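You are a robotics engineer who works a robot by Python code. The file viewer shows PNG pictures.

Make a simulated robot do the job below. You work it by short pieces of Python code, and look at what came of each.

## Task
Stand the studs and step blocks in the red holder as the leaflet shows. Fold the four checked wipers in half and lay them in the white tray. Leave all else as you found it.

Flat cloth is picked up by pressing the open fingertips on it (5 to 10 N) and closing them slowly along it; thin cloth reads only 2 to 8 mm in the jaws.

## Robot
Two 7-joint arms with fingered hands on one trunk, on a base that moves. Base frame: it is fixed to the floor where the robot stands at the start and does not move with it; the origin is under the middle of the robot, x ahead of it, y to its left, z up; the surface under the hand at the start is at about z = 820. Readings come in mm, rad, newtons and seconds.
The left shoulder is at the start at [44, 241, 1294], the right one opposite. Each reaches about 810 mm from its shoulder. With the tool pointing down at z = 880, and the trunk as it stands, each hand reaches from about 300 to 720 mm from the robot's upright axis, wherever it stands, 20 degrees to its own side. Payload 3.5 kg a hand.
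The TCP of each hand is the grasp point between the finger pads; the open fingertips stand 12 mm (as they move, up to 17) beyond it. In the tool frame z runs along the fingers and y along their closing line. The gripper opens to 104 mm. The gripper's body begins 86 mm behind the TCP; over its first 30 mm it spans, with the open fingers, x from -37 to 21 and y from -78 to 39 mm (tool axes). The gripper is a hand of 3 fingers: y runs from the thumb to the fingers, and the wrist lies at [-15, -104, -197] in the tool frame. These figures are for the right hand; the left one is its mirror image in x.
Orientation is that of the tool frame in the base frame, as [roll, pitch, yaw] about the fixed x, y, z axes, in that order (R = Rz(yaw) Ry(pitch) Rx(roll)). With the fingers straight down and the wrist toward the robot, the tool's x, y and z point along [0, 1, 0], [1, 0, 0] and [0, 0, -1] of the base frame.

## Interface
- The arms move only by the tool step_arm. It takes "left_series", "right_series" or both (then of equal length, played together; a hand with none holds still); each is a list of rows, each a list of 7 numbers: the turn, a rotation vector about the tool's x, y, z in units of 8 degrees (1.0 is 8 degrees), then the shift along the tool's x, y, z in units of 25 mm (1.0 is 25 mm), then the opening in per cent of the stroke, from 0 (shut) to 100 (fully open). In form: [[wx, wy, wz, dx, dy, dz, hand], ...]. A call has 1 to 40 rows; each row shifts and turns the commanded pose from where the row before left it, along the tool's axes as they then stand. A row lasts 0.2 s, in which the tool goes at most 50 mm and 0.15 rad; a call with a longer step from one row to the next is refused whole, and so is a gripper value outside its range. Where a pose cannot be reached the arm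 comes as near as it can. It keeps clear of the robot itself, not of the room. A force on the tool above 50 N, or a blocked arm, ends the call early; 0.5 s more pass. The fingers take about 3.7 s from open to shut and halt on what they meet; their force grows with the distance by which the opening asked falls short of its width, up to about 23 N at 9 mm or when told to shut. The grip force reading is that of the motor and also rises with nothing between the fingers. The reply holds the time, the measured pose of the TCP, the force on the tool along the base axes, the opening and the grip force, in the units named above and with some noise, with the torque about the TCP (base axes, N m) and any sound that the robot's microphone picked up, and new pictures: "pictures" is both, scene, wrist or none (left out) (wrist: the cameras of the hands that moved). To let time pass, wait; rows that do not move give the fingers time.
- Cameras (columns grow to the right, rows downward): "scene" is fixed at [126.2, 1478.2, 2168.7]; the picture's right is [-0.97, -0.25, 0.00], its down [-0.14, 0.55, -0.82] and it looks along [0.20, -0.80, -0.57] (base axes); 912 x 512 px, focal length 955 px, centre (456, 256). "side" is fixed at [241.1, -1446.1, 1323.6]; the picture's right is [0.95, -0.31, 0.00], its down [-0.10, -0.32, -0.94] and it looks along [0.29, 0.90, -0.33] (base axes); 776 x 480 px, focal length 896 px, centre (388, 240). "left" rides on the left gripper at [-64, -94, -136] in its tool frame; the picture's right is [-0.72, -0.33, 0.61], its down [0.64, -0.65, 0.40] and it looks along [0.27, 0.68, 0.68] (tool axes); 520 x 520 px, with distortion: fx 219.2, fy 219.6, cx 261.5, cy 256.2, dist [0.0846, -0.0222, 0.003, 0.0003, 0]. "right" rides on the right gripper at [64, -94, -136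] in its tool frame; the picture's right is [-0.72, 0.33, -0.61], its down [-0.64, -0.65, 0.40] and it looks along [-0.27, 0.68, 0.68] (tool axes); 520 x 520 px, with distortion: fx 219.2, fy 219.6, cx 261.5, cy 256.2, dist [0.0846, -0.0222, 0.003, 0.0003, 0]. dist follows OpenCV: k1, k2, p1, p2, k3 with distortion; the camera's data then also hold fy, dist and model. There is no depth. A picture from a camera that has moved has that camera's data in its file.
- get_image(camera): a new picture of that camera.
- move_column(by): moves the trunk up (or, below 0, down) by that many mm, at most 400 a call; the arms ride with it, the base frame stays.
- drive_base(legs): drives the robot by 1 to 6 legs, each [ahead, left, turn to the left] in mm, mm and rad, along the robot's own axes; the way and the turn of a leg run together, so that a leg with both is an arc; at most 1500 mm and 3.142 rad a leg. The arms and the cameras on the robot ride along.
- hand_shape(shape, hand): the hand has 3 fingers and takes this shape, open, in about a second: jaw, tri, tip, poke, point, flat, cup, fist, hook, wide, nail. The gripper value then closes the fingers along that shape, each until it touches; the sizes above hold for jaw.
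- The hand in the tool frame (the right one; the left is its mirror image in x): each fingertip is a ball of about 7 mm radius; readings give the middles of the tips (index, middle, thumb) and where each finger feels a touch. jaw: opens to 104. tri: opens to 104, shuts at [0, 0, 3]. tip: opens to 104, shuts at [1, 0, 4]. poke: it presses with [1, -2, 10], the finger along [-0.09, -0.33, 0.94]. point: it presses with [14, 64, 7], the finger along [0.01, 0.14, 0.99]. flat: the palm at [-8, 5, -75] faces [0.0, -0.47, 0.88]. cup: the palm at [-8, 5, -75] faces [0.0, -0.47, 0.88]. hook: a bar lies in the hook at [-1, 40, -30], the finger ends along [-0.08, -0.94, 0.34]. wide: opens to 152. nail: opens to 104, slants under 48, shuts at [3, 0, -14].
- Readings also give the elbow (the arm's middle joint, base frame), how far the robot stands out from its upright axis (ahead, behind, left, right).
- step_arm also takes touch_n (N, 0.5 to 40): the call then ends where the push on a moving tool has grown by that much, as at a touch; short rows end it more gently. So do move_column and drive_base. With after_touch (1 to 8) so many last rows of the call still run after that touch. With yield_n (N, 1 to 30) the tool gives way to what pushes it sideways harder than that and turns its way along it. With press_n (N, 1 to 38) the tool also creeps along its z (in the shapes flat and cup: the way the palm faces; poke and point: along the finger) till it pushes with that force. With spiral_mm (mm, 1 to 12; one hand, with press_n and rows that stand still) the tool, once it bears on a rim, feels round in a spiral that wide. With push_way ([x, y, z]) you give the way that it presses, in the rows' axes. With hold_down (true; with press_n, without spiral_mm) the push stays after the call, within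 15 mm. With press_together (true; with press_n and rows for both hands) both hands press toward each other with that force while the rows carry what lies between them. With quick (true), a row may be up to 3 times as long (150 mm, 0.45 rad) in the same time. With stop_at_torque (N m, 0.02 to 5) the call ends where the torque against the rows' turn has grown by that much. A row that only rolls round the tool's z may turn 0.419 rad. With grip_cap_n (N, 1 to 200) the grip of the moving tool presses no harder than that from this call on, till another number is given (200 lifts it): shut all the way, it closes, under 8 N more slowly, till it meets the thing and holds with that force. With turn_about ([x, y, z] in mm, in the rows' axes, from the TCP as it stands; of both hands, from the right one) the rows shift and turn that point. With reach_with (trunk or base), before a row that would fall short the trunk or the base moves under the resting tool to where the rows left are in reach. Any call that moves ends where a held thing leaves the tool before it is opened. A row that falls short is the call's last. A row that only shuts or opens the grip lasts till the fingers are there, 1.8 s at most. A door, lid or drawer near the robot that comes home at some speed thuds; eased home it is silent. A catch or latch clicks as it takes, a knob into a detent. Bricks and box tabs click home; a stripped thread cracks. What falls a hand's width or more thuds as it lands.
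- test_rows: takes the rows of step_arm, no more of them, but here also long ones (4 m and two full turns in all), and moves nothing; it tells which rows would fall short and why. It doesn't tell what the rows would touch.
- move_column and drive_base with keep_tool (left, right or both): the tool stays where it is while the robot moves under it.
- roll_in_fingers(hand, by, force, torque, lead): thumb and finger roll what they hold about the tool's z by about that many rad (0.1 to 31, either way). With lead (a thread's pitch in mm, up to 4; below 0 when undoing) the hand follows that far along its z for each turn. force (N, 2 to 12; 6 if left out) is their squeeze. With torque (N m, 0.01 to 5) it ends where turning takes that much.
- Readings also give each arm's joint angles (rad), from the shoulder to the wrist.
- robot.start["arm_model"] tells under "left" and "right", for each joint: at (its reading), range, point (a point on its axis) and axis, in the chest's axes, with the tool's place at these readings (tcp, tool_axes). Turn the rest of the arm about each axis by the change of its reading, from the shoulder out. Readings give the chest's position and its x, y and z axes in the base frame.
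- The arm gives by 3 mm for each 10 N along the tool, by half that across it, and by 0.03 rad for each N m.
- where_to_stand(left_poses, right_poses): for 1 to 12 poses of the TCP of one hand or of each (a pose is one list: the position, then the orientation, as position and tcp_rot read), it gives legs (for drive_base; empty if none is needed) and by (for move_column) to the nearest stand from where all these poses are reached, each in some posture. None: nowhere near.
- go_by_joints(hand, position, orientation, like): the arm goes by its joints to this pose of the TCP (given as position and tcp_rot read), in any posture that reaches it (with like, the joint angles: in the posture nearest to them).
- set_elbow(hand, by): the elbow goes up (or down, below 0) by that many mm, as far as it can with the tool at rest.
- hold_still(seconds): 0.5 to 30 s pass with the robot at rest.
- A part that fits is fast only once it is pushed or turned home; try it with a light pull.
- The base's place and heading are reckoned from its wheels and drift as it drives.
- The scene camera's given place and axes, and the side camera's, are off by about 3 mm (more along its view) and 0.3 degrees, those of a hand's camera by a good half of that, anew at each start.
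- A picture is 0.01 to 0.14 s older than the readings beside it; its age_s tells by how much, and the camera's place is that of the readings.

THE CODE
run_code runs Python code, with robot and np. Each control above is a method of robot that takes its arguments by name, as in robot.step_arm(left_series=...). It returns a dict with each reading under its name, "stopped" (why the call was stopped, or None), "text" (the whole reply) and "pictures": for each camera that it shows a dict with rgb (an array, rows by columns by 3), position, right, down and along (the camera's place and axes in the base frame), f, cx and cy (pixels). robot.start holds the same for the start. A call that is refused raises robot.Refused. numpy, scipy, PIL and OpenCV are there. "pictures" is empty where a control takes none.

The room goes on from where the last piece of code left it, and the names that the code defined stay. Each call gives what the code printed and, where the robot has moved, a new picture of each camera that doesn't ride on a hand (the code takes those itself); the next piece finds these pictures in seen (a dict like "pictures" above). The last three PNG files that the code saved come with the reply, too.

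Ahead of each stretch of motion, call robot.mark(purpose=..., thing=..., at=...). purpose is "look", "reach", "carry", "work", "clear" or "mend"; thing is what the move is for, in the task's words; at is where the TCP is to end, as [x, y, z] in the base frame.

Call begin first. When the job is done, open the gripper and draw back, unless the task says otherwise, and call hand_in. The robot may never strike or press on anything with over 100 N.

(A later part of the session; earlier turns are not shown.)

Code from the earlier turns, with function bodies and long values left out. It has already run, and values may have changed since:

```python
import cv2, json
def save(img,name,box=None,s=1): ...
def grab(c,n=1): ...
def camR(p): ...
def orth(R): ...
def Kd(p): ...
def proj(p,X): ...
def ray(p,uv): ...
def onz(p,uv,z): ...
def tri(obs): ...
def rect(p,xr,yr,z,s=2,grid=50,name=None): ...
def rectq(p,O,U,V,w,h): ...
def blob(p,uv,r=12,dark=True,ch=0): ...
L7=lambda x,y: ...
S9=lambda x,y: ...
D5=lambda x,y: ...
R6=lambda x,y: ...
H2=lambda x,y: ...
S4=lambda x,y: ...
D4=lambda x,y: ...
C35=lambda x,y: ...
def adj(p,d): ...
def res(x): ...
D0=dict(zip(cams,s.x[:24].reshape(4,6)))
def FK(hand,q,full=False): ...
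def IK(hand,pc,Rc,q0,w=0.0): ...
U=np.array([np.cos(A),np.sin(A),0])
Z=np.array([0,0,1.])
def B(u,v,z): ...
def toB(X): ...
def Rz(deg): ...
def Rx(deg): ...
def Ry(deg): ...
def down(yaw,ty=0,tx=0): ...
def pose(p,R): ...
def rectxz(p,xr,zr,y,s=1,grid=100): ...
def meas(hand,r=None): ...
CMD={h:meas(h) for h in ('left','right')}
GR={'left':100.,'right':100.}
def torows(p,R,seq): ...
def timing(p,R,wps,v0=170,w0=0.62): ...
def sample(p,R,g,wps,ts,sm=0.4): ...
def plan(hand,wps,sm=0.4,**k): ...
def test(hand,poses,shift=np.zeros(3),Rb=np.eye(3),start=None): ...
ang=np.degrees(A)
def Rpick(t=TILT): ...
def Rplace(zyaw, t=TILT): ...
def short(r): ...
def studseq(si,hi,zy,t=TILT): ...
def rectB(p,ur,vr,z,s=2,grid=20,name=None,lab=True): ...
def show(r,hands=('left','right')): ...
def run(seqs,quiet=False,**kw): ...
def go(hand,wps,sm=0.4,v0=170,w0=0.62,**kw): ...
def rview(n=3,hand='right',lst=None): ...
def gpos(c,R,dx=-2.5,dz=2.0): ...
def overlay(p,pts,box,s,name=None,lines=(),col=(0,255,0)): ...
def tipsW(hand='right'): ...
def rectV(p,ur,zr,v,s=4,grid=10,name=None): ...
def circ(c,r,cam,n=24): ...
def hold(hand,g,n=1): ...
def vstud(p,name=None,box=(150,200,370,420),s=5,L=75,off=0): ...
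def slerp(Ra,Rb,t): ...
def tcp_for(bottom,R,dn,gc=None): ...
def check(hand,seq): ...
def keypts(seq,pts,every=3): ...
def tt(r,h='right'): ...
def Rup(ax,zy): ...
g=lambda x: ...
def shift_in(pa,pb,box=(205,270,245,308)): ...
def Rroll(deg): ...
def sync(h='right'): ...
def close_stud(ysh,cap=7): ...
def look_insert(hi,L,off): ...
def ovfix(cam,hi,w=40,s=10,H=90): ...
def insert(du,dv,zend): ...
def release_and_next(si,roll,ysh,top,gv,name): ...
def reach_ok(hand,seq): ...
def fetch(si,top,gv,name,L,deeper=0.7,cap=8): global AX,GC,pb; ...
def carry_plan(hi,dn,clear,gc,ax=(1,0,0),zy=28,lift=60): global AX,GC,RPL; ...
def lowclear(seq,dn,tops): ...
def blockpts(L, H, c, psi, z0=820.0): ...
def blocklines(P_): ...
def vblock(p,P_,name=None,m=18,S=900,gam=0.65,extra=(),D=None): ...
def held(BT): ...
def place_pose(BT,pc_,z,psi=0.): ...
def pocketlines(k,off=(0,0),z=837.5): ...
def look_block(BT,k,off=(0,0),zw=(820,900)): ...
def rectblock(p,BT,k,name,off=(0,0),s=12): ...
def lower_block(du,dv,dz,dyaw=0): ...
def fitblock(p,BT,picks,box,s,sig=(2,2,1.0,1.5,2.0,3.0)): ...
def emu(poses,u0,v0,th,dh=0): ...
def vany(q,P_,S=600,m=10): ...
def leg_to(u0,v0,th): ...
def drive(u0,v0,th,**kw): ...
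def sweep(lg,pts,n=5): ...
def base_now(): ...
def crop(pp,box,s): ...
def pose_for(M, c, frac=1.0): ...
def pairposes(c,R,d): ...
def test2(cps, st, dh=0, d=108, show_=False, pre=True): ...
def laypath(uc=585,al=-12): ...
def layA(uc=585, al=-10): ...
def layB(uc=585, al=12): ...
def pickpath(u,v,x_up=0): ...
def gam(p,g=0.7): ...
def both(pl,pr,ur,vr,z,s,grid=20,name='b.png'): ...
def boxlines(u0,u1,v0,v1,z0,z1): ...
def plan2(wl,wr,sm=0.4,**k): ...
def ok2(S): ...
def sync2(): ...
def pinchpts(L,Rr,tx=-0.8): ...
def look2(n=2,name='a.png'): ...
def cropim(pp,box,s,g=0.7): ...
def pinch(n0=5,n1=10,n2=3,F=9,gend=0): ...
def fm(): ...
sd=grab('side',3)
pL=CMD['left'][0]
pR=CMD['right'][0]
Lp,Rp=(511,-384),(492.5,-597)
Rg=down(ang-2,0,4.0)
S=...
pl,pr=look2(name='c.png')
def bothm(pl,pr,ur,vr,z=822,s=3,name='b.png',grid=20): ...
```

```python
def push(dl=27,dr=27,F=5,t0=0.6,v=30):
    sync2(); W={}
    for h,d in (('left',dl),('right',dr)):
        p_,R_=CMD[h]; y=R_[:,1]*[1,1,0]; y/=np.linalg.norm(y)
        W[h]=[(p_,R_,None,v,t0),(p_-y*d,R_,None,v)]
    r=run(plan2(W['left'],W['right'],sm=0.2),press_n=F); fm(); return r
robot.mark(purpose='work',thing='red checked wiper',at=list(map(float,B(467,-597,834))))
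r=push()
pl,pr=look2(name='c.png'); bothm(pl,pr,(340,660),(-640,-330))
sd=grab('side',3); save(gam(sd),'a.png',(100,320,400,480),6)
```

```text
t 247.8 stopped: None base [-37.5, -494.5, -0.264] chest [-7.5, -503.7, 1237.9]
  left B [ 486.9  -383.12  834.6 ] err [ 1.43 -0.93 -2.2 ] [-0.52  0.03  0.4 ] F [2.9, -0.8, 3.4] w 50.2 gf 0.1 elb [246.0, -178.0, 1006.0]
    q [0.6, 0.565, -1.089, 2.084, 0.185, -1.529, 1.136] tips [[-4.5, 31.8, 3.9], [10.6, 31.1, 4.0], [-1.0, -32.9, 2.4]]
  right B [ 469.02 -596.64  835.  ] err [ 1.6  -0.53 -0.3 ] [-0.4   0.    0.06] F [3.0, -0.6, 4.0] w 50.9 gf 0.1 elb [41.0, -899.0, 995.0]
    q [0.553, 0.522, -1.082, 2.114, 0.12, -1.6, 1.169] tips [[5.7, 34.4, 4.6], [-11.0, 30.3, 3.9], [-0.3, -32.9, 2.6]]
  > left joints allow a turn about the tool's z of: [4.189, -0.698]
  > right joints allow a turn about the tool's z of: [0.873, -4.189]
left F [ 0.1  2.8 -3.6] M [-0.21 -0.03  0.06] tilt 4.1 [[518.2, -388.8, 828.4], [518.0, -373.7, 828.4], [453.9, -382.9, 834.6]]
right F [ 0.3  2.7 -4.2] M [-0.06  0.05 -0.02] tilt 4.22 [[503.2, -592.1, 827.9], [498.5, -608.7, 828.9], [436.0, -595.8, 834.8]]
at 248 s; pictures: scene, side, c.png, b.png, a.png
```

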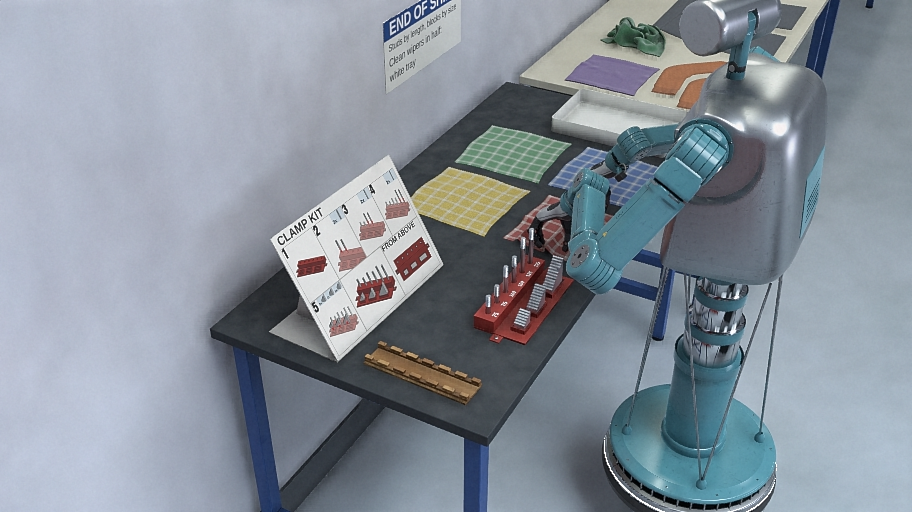

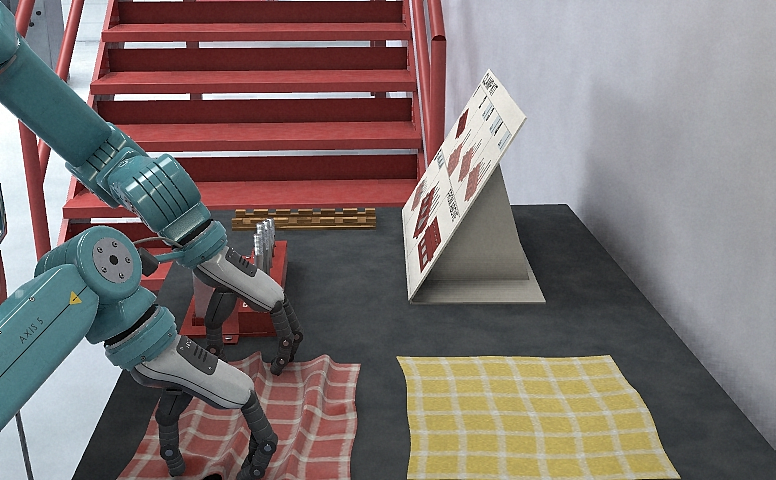

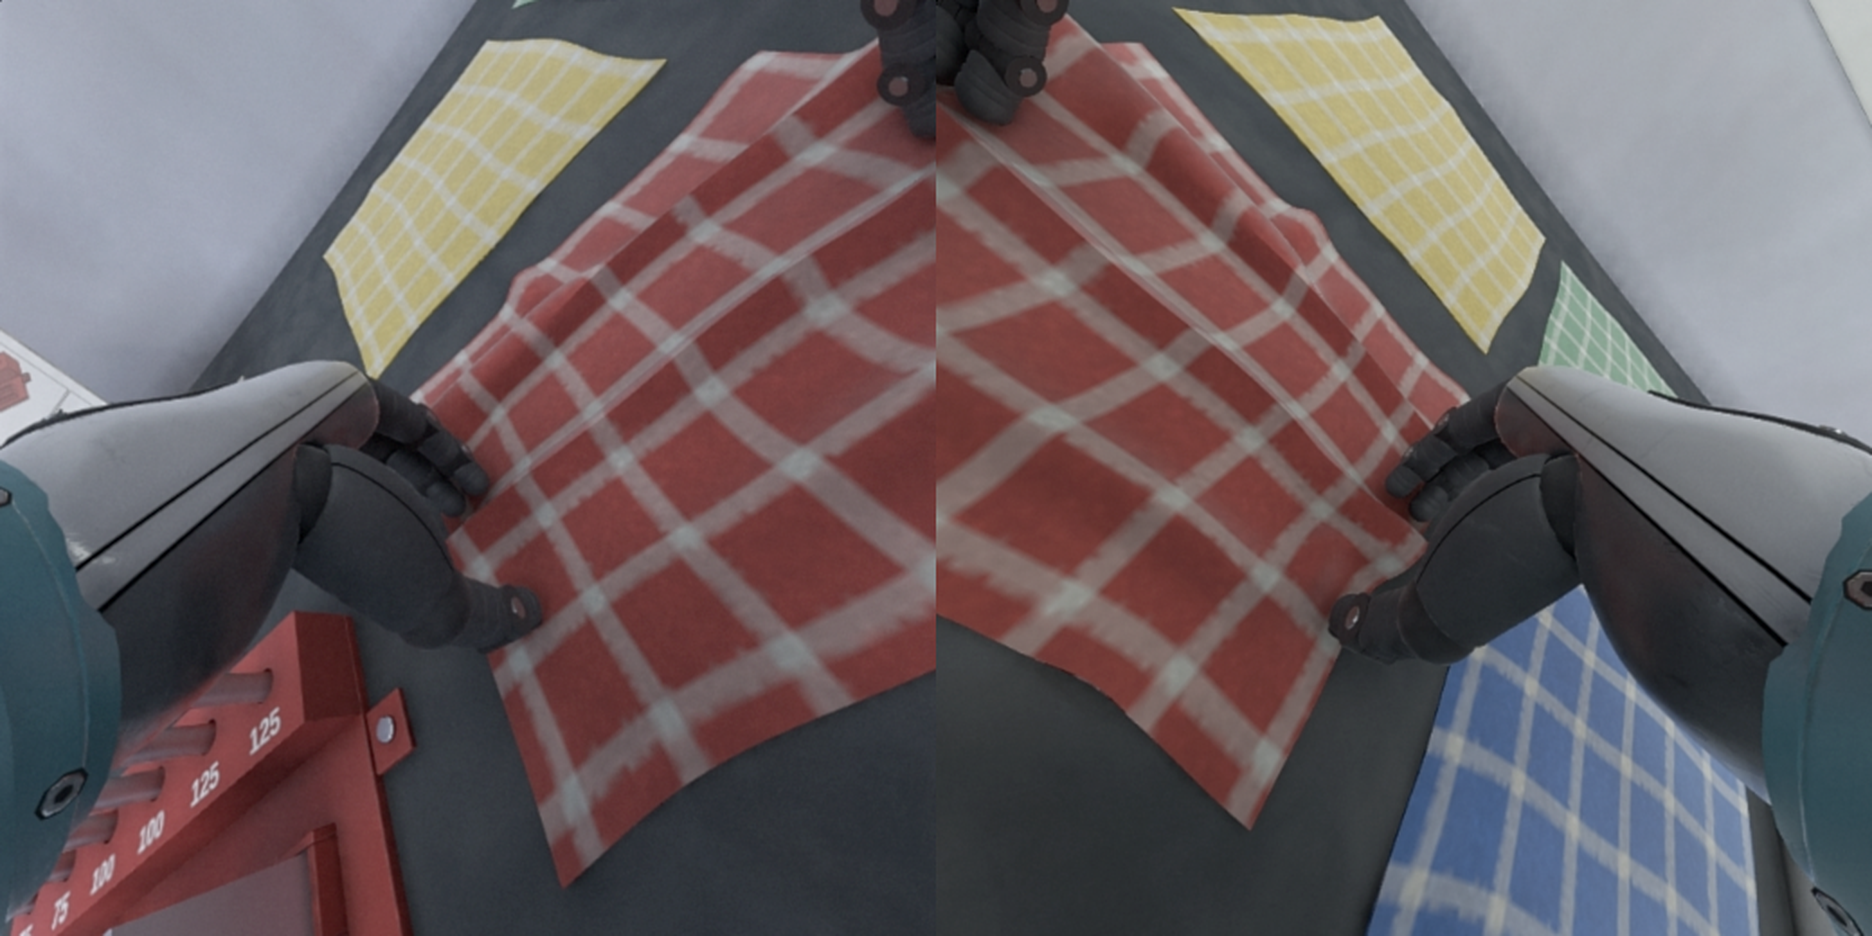

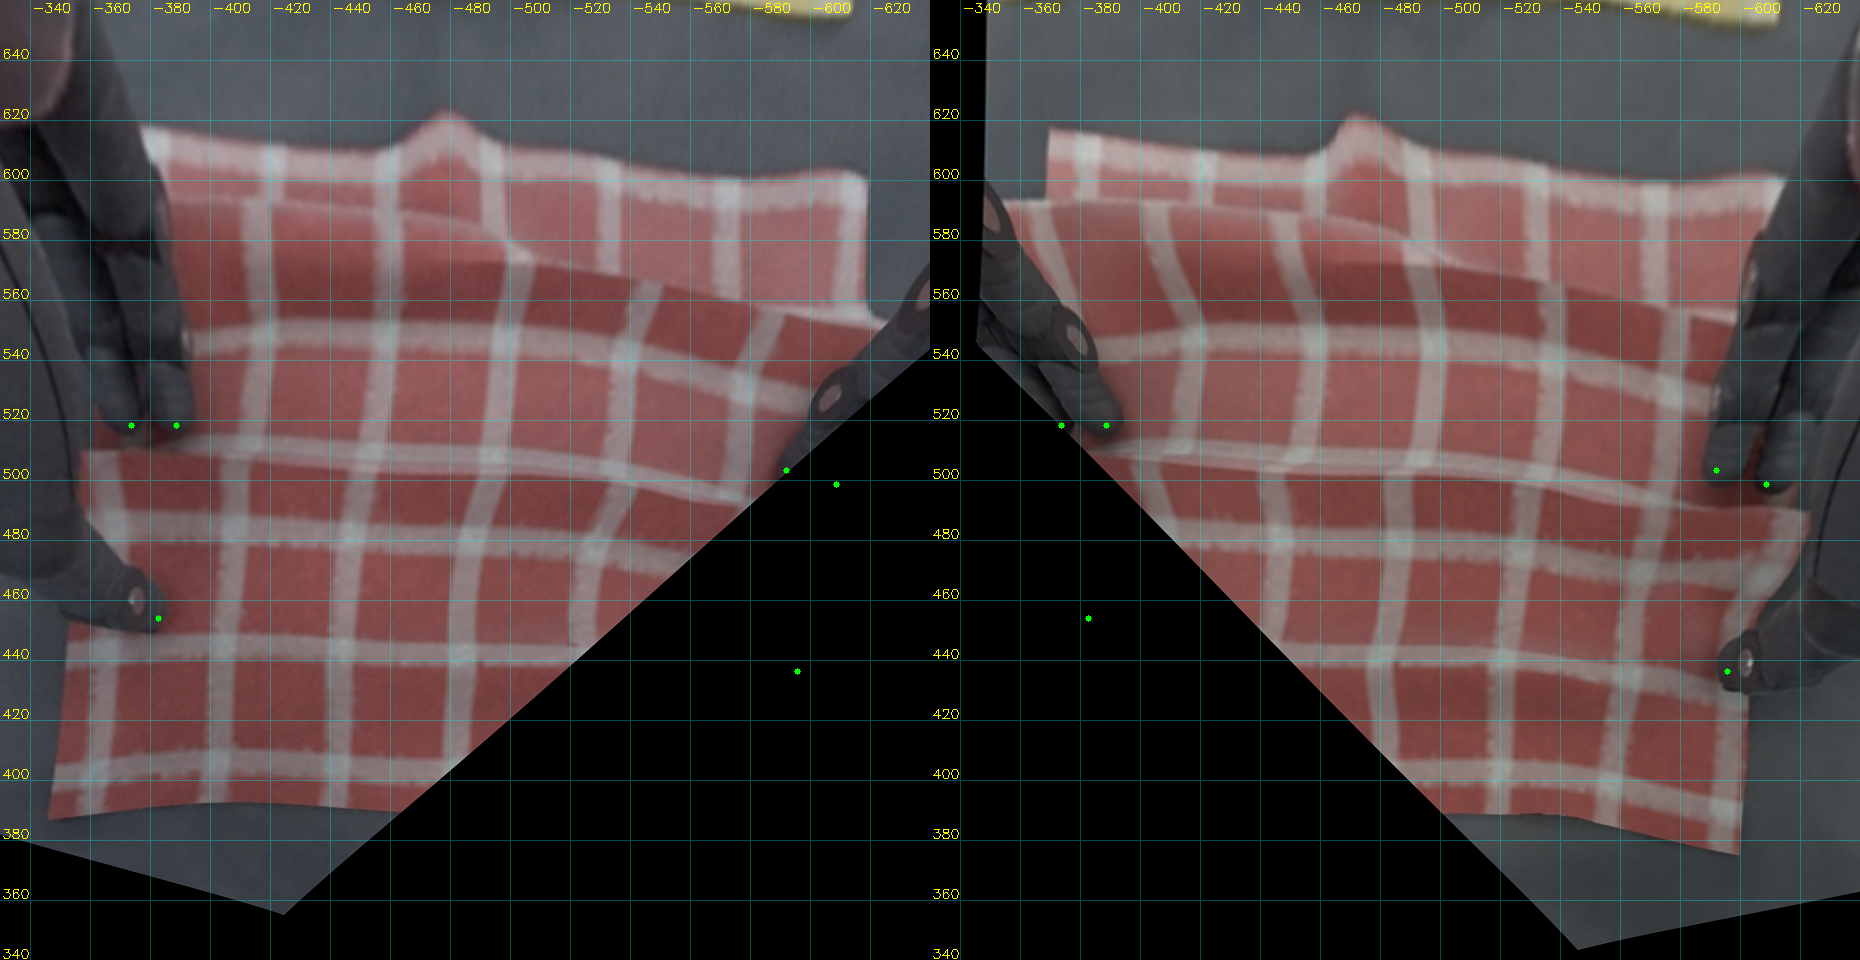

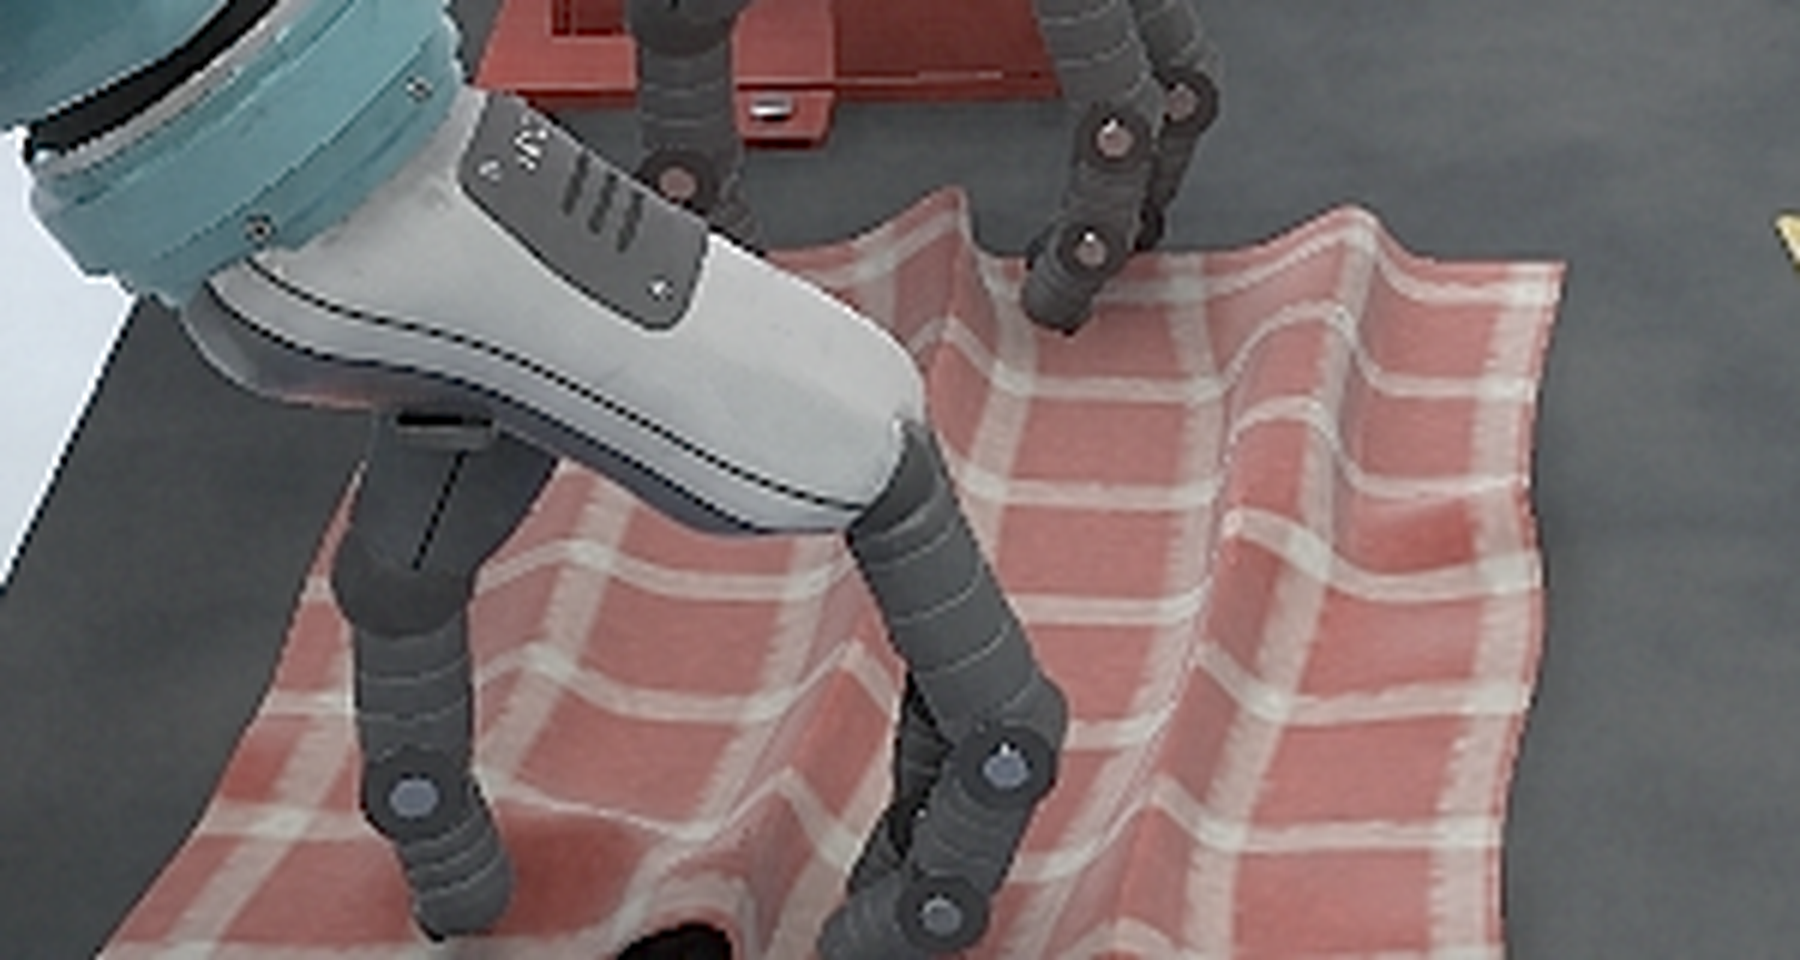

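```python
robot.mark(purpose='mend',thing='red checked wiper',at=list(map(float,B(499,-597,835))))
r=push(-30,-30,F=4,t0=0.2,v=35)
pl,pr=look2(name='c.png'); bothm(pl,pr,(340,660),(-640,-330))
sd=grab('side',3); save(gam(sd),'a.png',(100,320,400,480),6)
```

```text
t 249.9 stopped: None base [-37.5, -494.5, -0.264] chest [-9.0, -503.2, 1238.0]
  left B [ 513.59 -384.5   834.4 ] err [-3.25  0.57 -0.2 ] [0.23 0.01 0.11] F [-4.6, 1.1, 6.0] w 49.6 gf 0.0 elb [256.0, -190.0, 1009.0]
    q [0.644, 0.532, -1.061, 1.986, 0.23, -1.489, 1.089] tips [[-4.9, 32.2, 3.2], [11.1, 31.0, 3.2], [-1.0, -32.9, 2.4]]
  right B [ 495.02 -597.37  835.2 ] err [-3.77  1.31  0.2 ] [ 0.06 -0.24 -0.1 ] F [-4.0, 0.8, 5.6] w 49.3 gf 0.1 elb [55.0, -896.0, 999.0]
    q [0.597, 0.496, -1.052, 2.025, 0.166, -1.562, 1.124] tips [[5.9, 33.3, 4.3], [-11.5, 32.8, 4.1], [-0.3, -32.9, 2.6]]
  > left joints allow a turn about the tool's z of: [3.84, -0.873]
  > right joints allow a turn about the tool's z of: [0.698, -4.014]
left F [-0.3 -5.2 -5.6] M [-0.21  0.04 -0.04] tilt 4.33 [[545.2, -390.7, 828.8], [544.7, -374.6, 828.9], [480.6, -384.2, 834.5]]
right F [-0.4 -4.5 -5.3] M [-0.13  0.02 -0.  ] tilt 4.27 [[528.1, -592.6, 828.4], [527.0, -610.0, 828.7], [462.0, -596.6, 835.1]]
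at 250 s; pictures: scene, side, c.png, b.png, a.png
```

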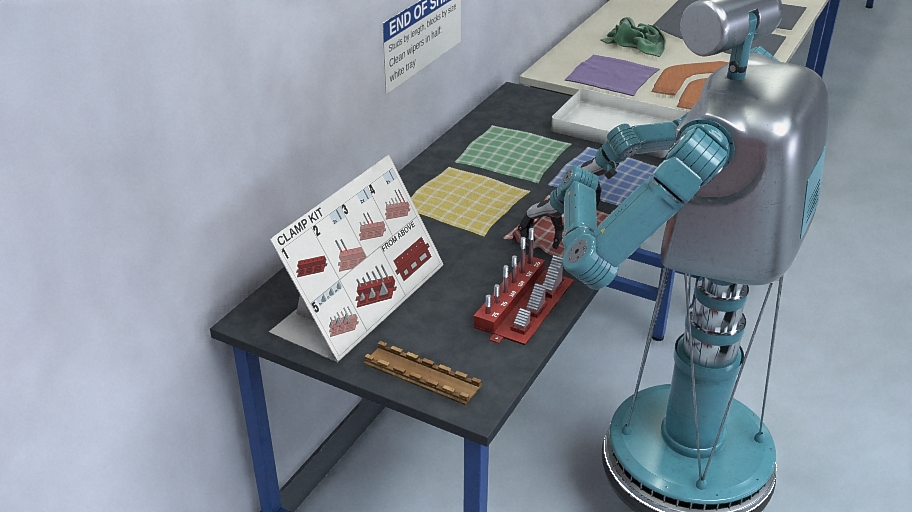

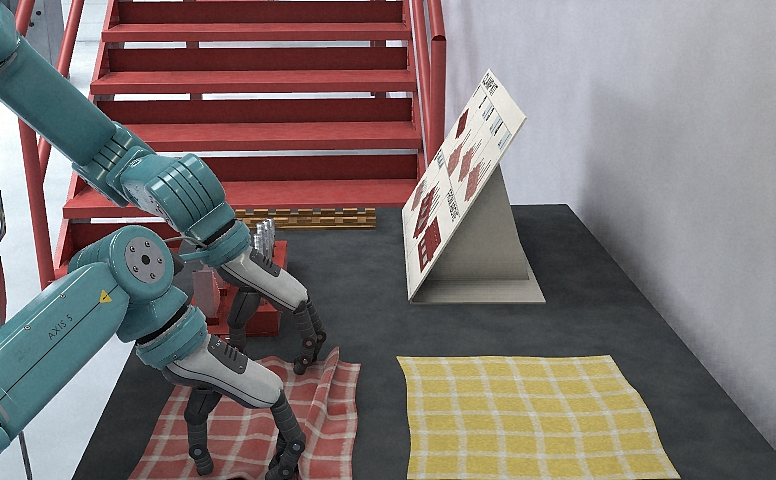

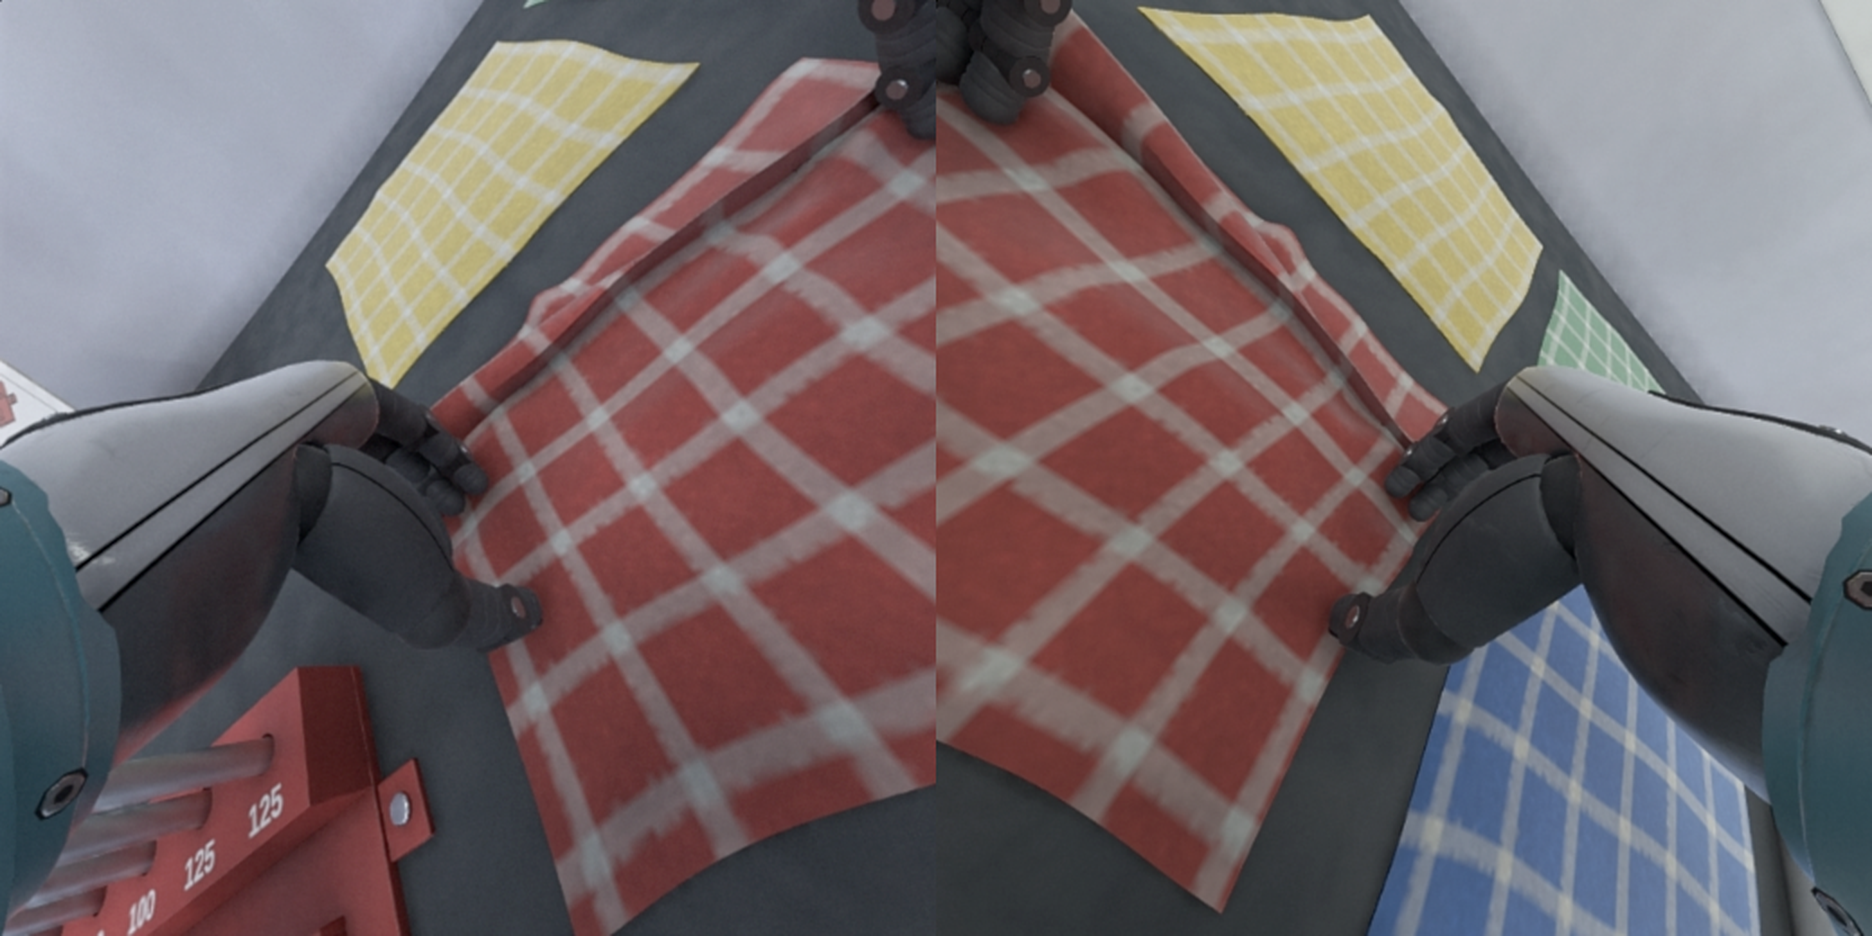

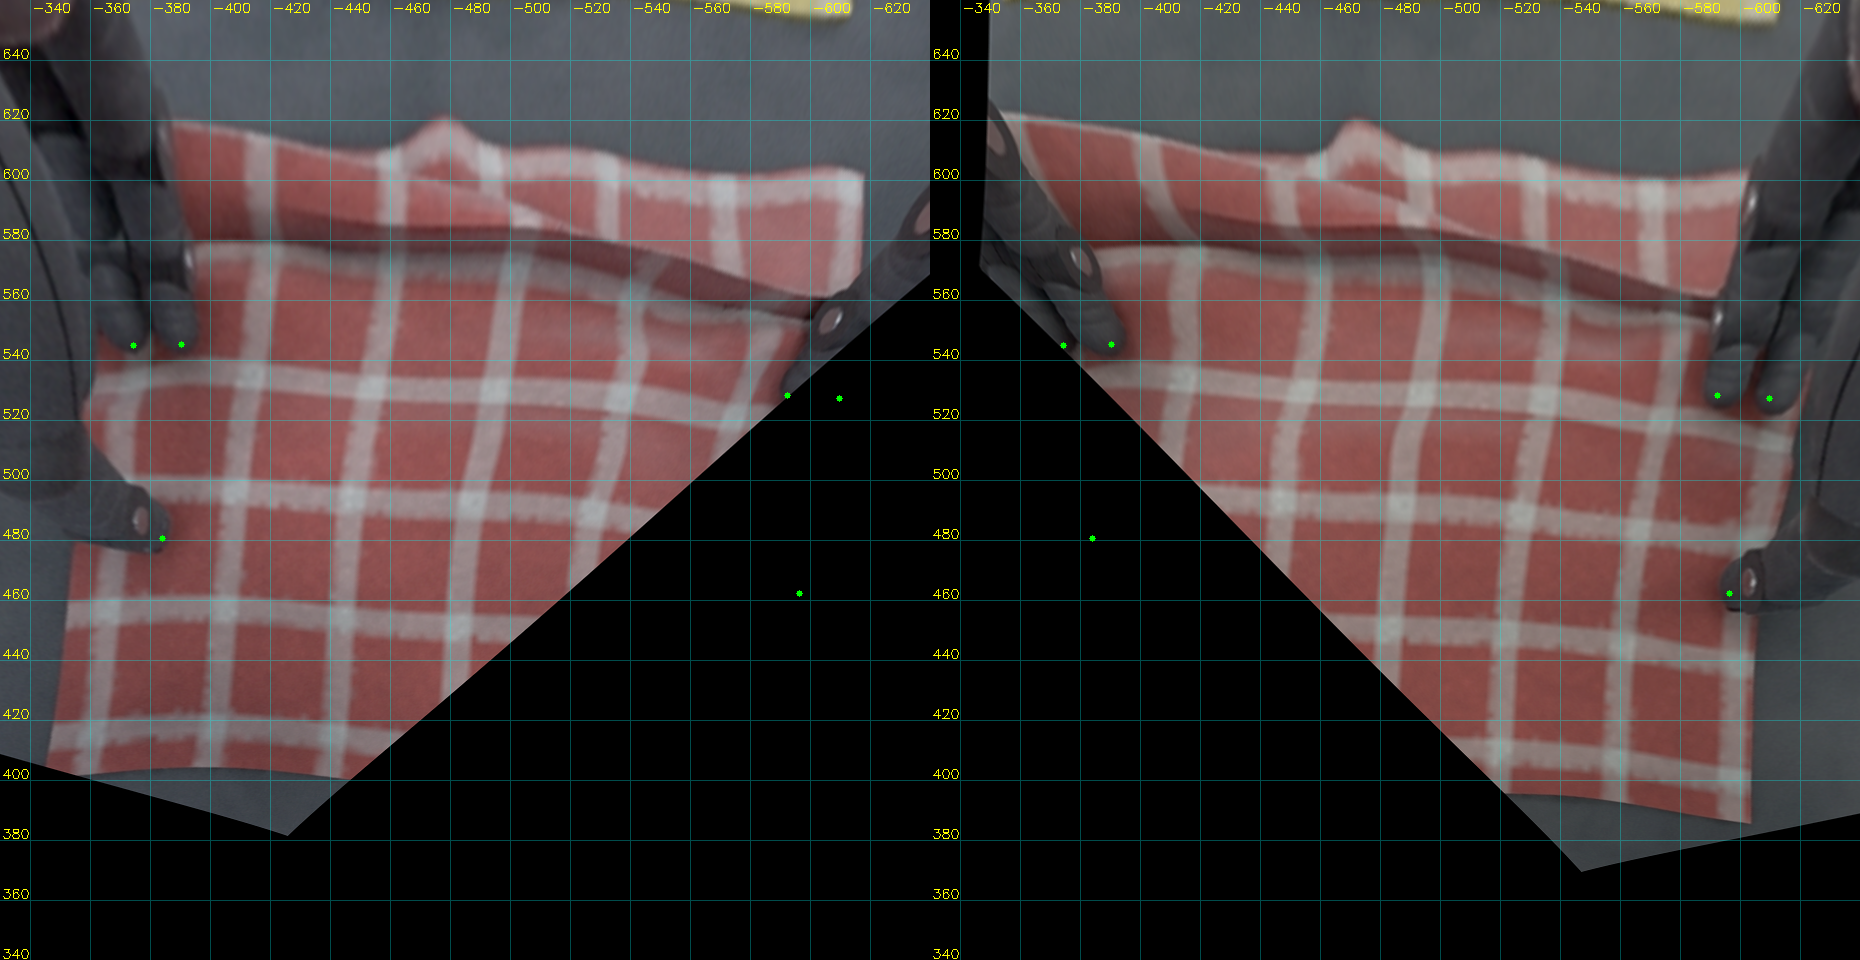

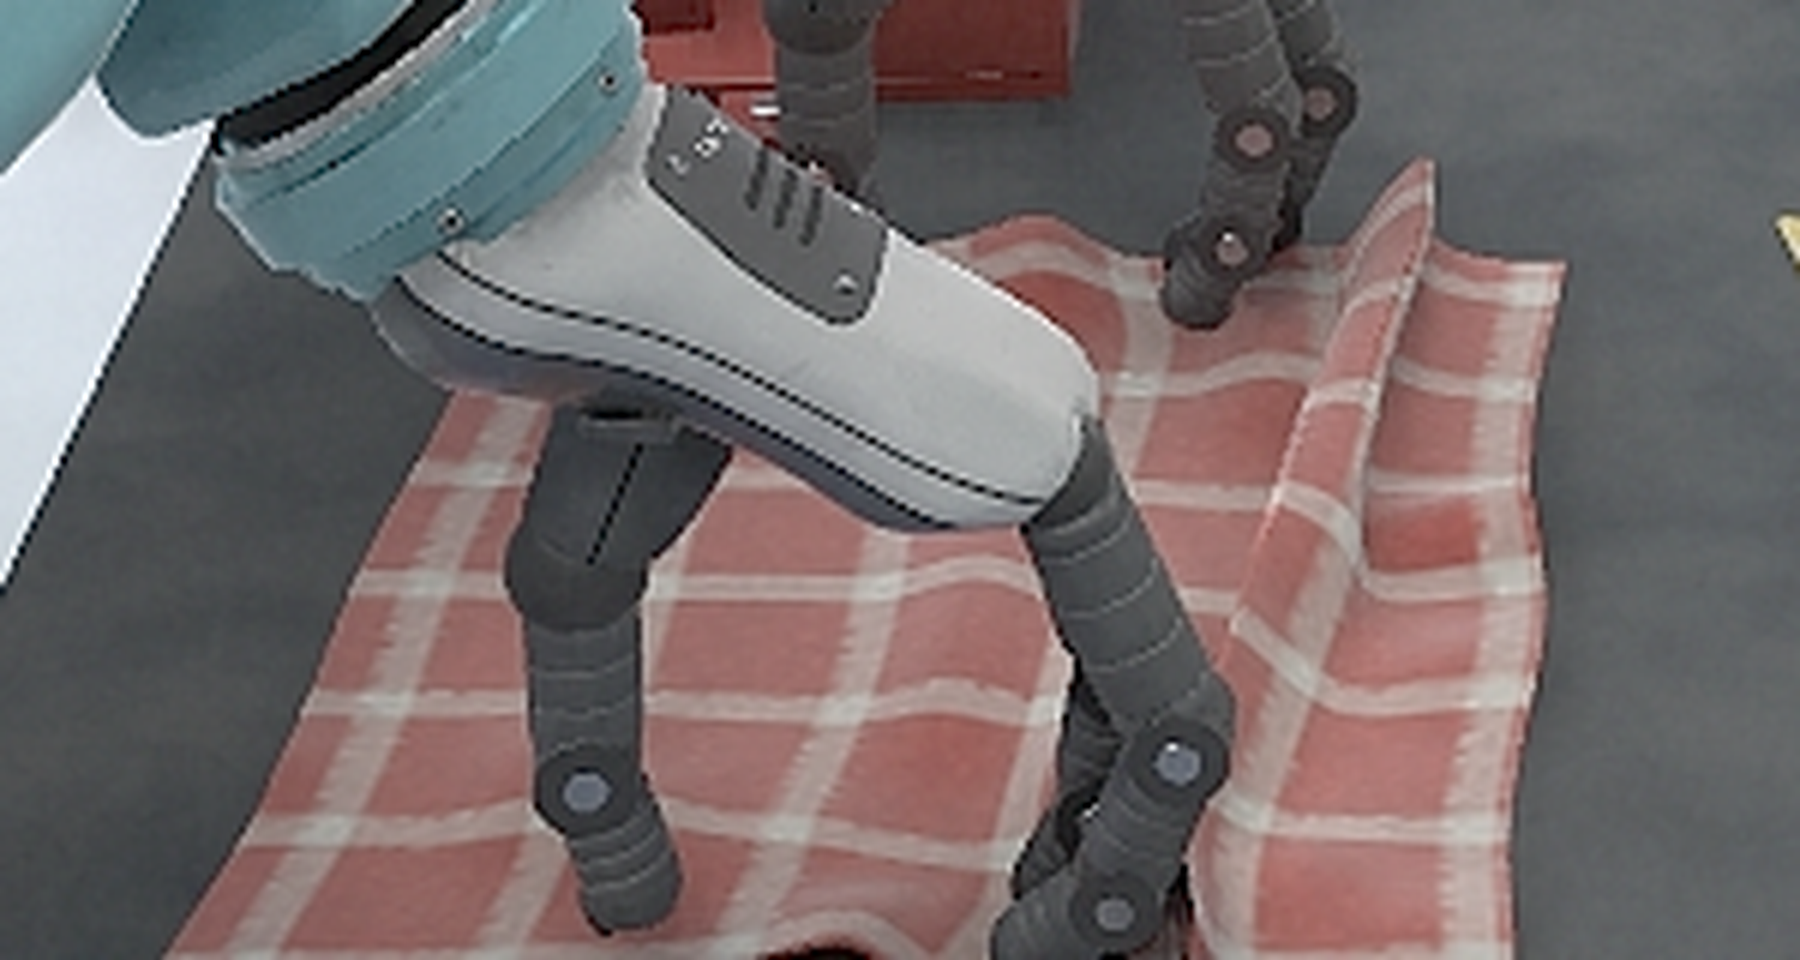

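```python
sync2()
pL=CMD['left'][0]; pR=CMD['right'][0]
Lp,Rp=(532.5,-383),(516.5,-594); Rg=down(ang-4,0,1.2)
robot.mark(purpose='reach',thing='red checked wiper',at=list(map(float,B(*Rp,836))))
S=plan2([(pL+Z*7+U*3,CMD['left'][1],46,30,0.3),(B(*Lp,843),Rg,35,30,0.7),(B(*Lp,838),Rg,33,30,0.3)],[(pR+Z*7+U*3,CMD['right'][1],46,30,0.3),(B(*Rp,843),Rg,35,30,0.7),(B(*Rp,838),Rg,33,30,0.3)],sm=0.2)
r=run(S); fm()
pl,pr=look2(name='c.png'); bothm(pl,pr,(340,660),(-640,-330))
```

```text
t 252.3 stopped: None base [-37.5, -494.5, -0.264] chest [-7.5, -503.6, 1237.9]
  left B [ 533.78 -382.3   834.9 ] err [ 1.42  0.36 -3.1 ] [ 0.72 -0.01 -0.36] F [0.1, 0.4, -0.4] w 35.8 gf 0.0 elb [260.0, -189.0, 1012.0]
    q [0.658, 0.538, -1.056, 1.948, 0.218, -1.421, 1.056] tips [[-6.6, 23.6, 4.0], [11.1, 24.2, 4.1], [-0.6, -24.0, 1.8]]
  right B [ 518.97 -594.92  835.8 ] err [ 2.16 -1.51 -2.2 ] [ 0.5  -0.   -0.13] F [0.0, 0.6, 1.5] w 33.9 gf 0.0 elb [64.0, -889.0, 998.0]
    q [0.614, 0.463, -1.045, 1.965, 0.119, -1.538, 1.138] tips [[6.0, 24.2, 3.8], [-11.8, 23.7, 3.6], [-0.3, -24.8, 2.5]]
  > left joints allow a turn about the tool's z of: [3.84, -1.222]
  > right joints allow a turn about the tool's z of: [1.047, -4.014]
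left F [ 0.4 -0.   0.4] M [-0.05 -0.06  0.02] tilt 1.92 [[556.8, -390.4, 830.1], [558.5, -372.7, 830.0], [509.7, -381.4, 833.9]]
right F [ 0.6 -0.2 -1.5] M [ 0.03 -0.02 -0.01] tilt 1.7 [[543.4, -590.6, 831.3], [541.7, -608.3, 831.5], [494.1, -593.5, 834.0]]
at 252 s; pictures: scene, side, c.png, b.png
```

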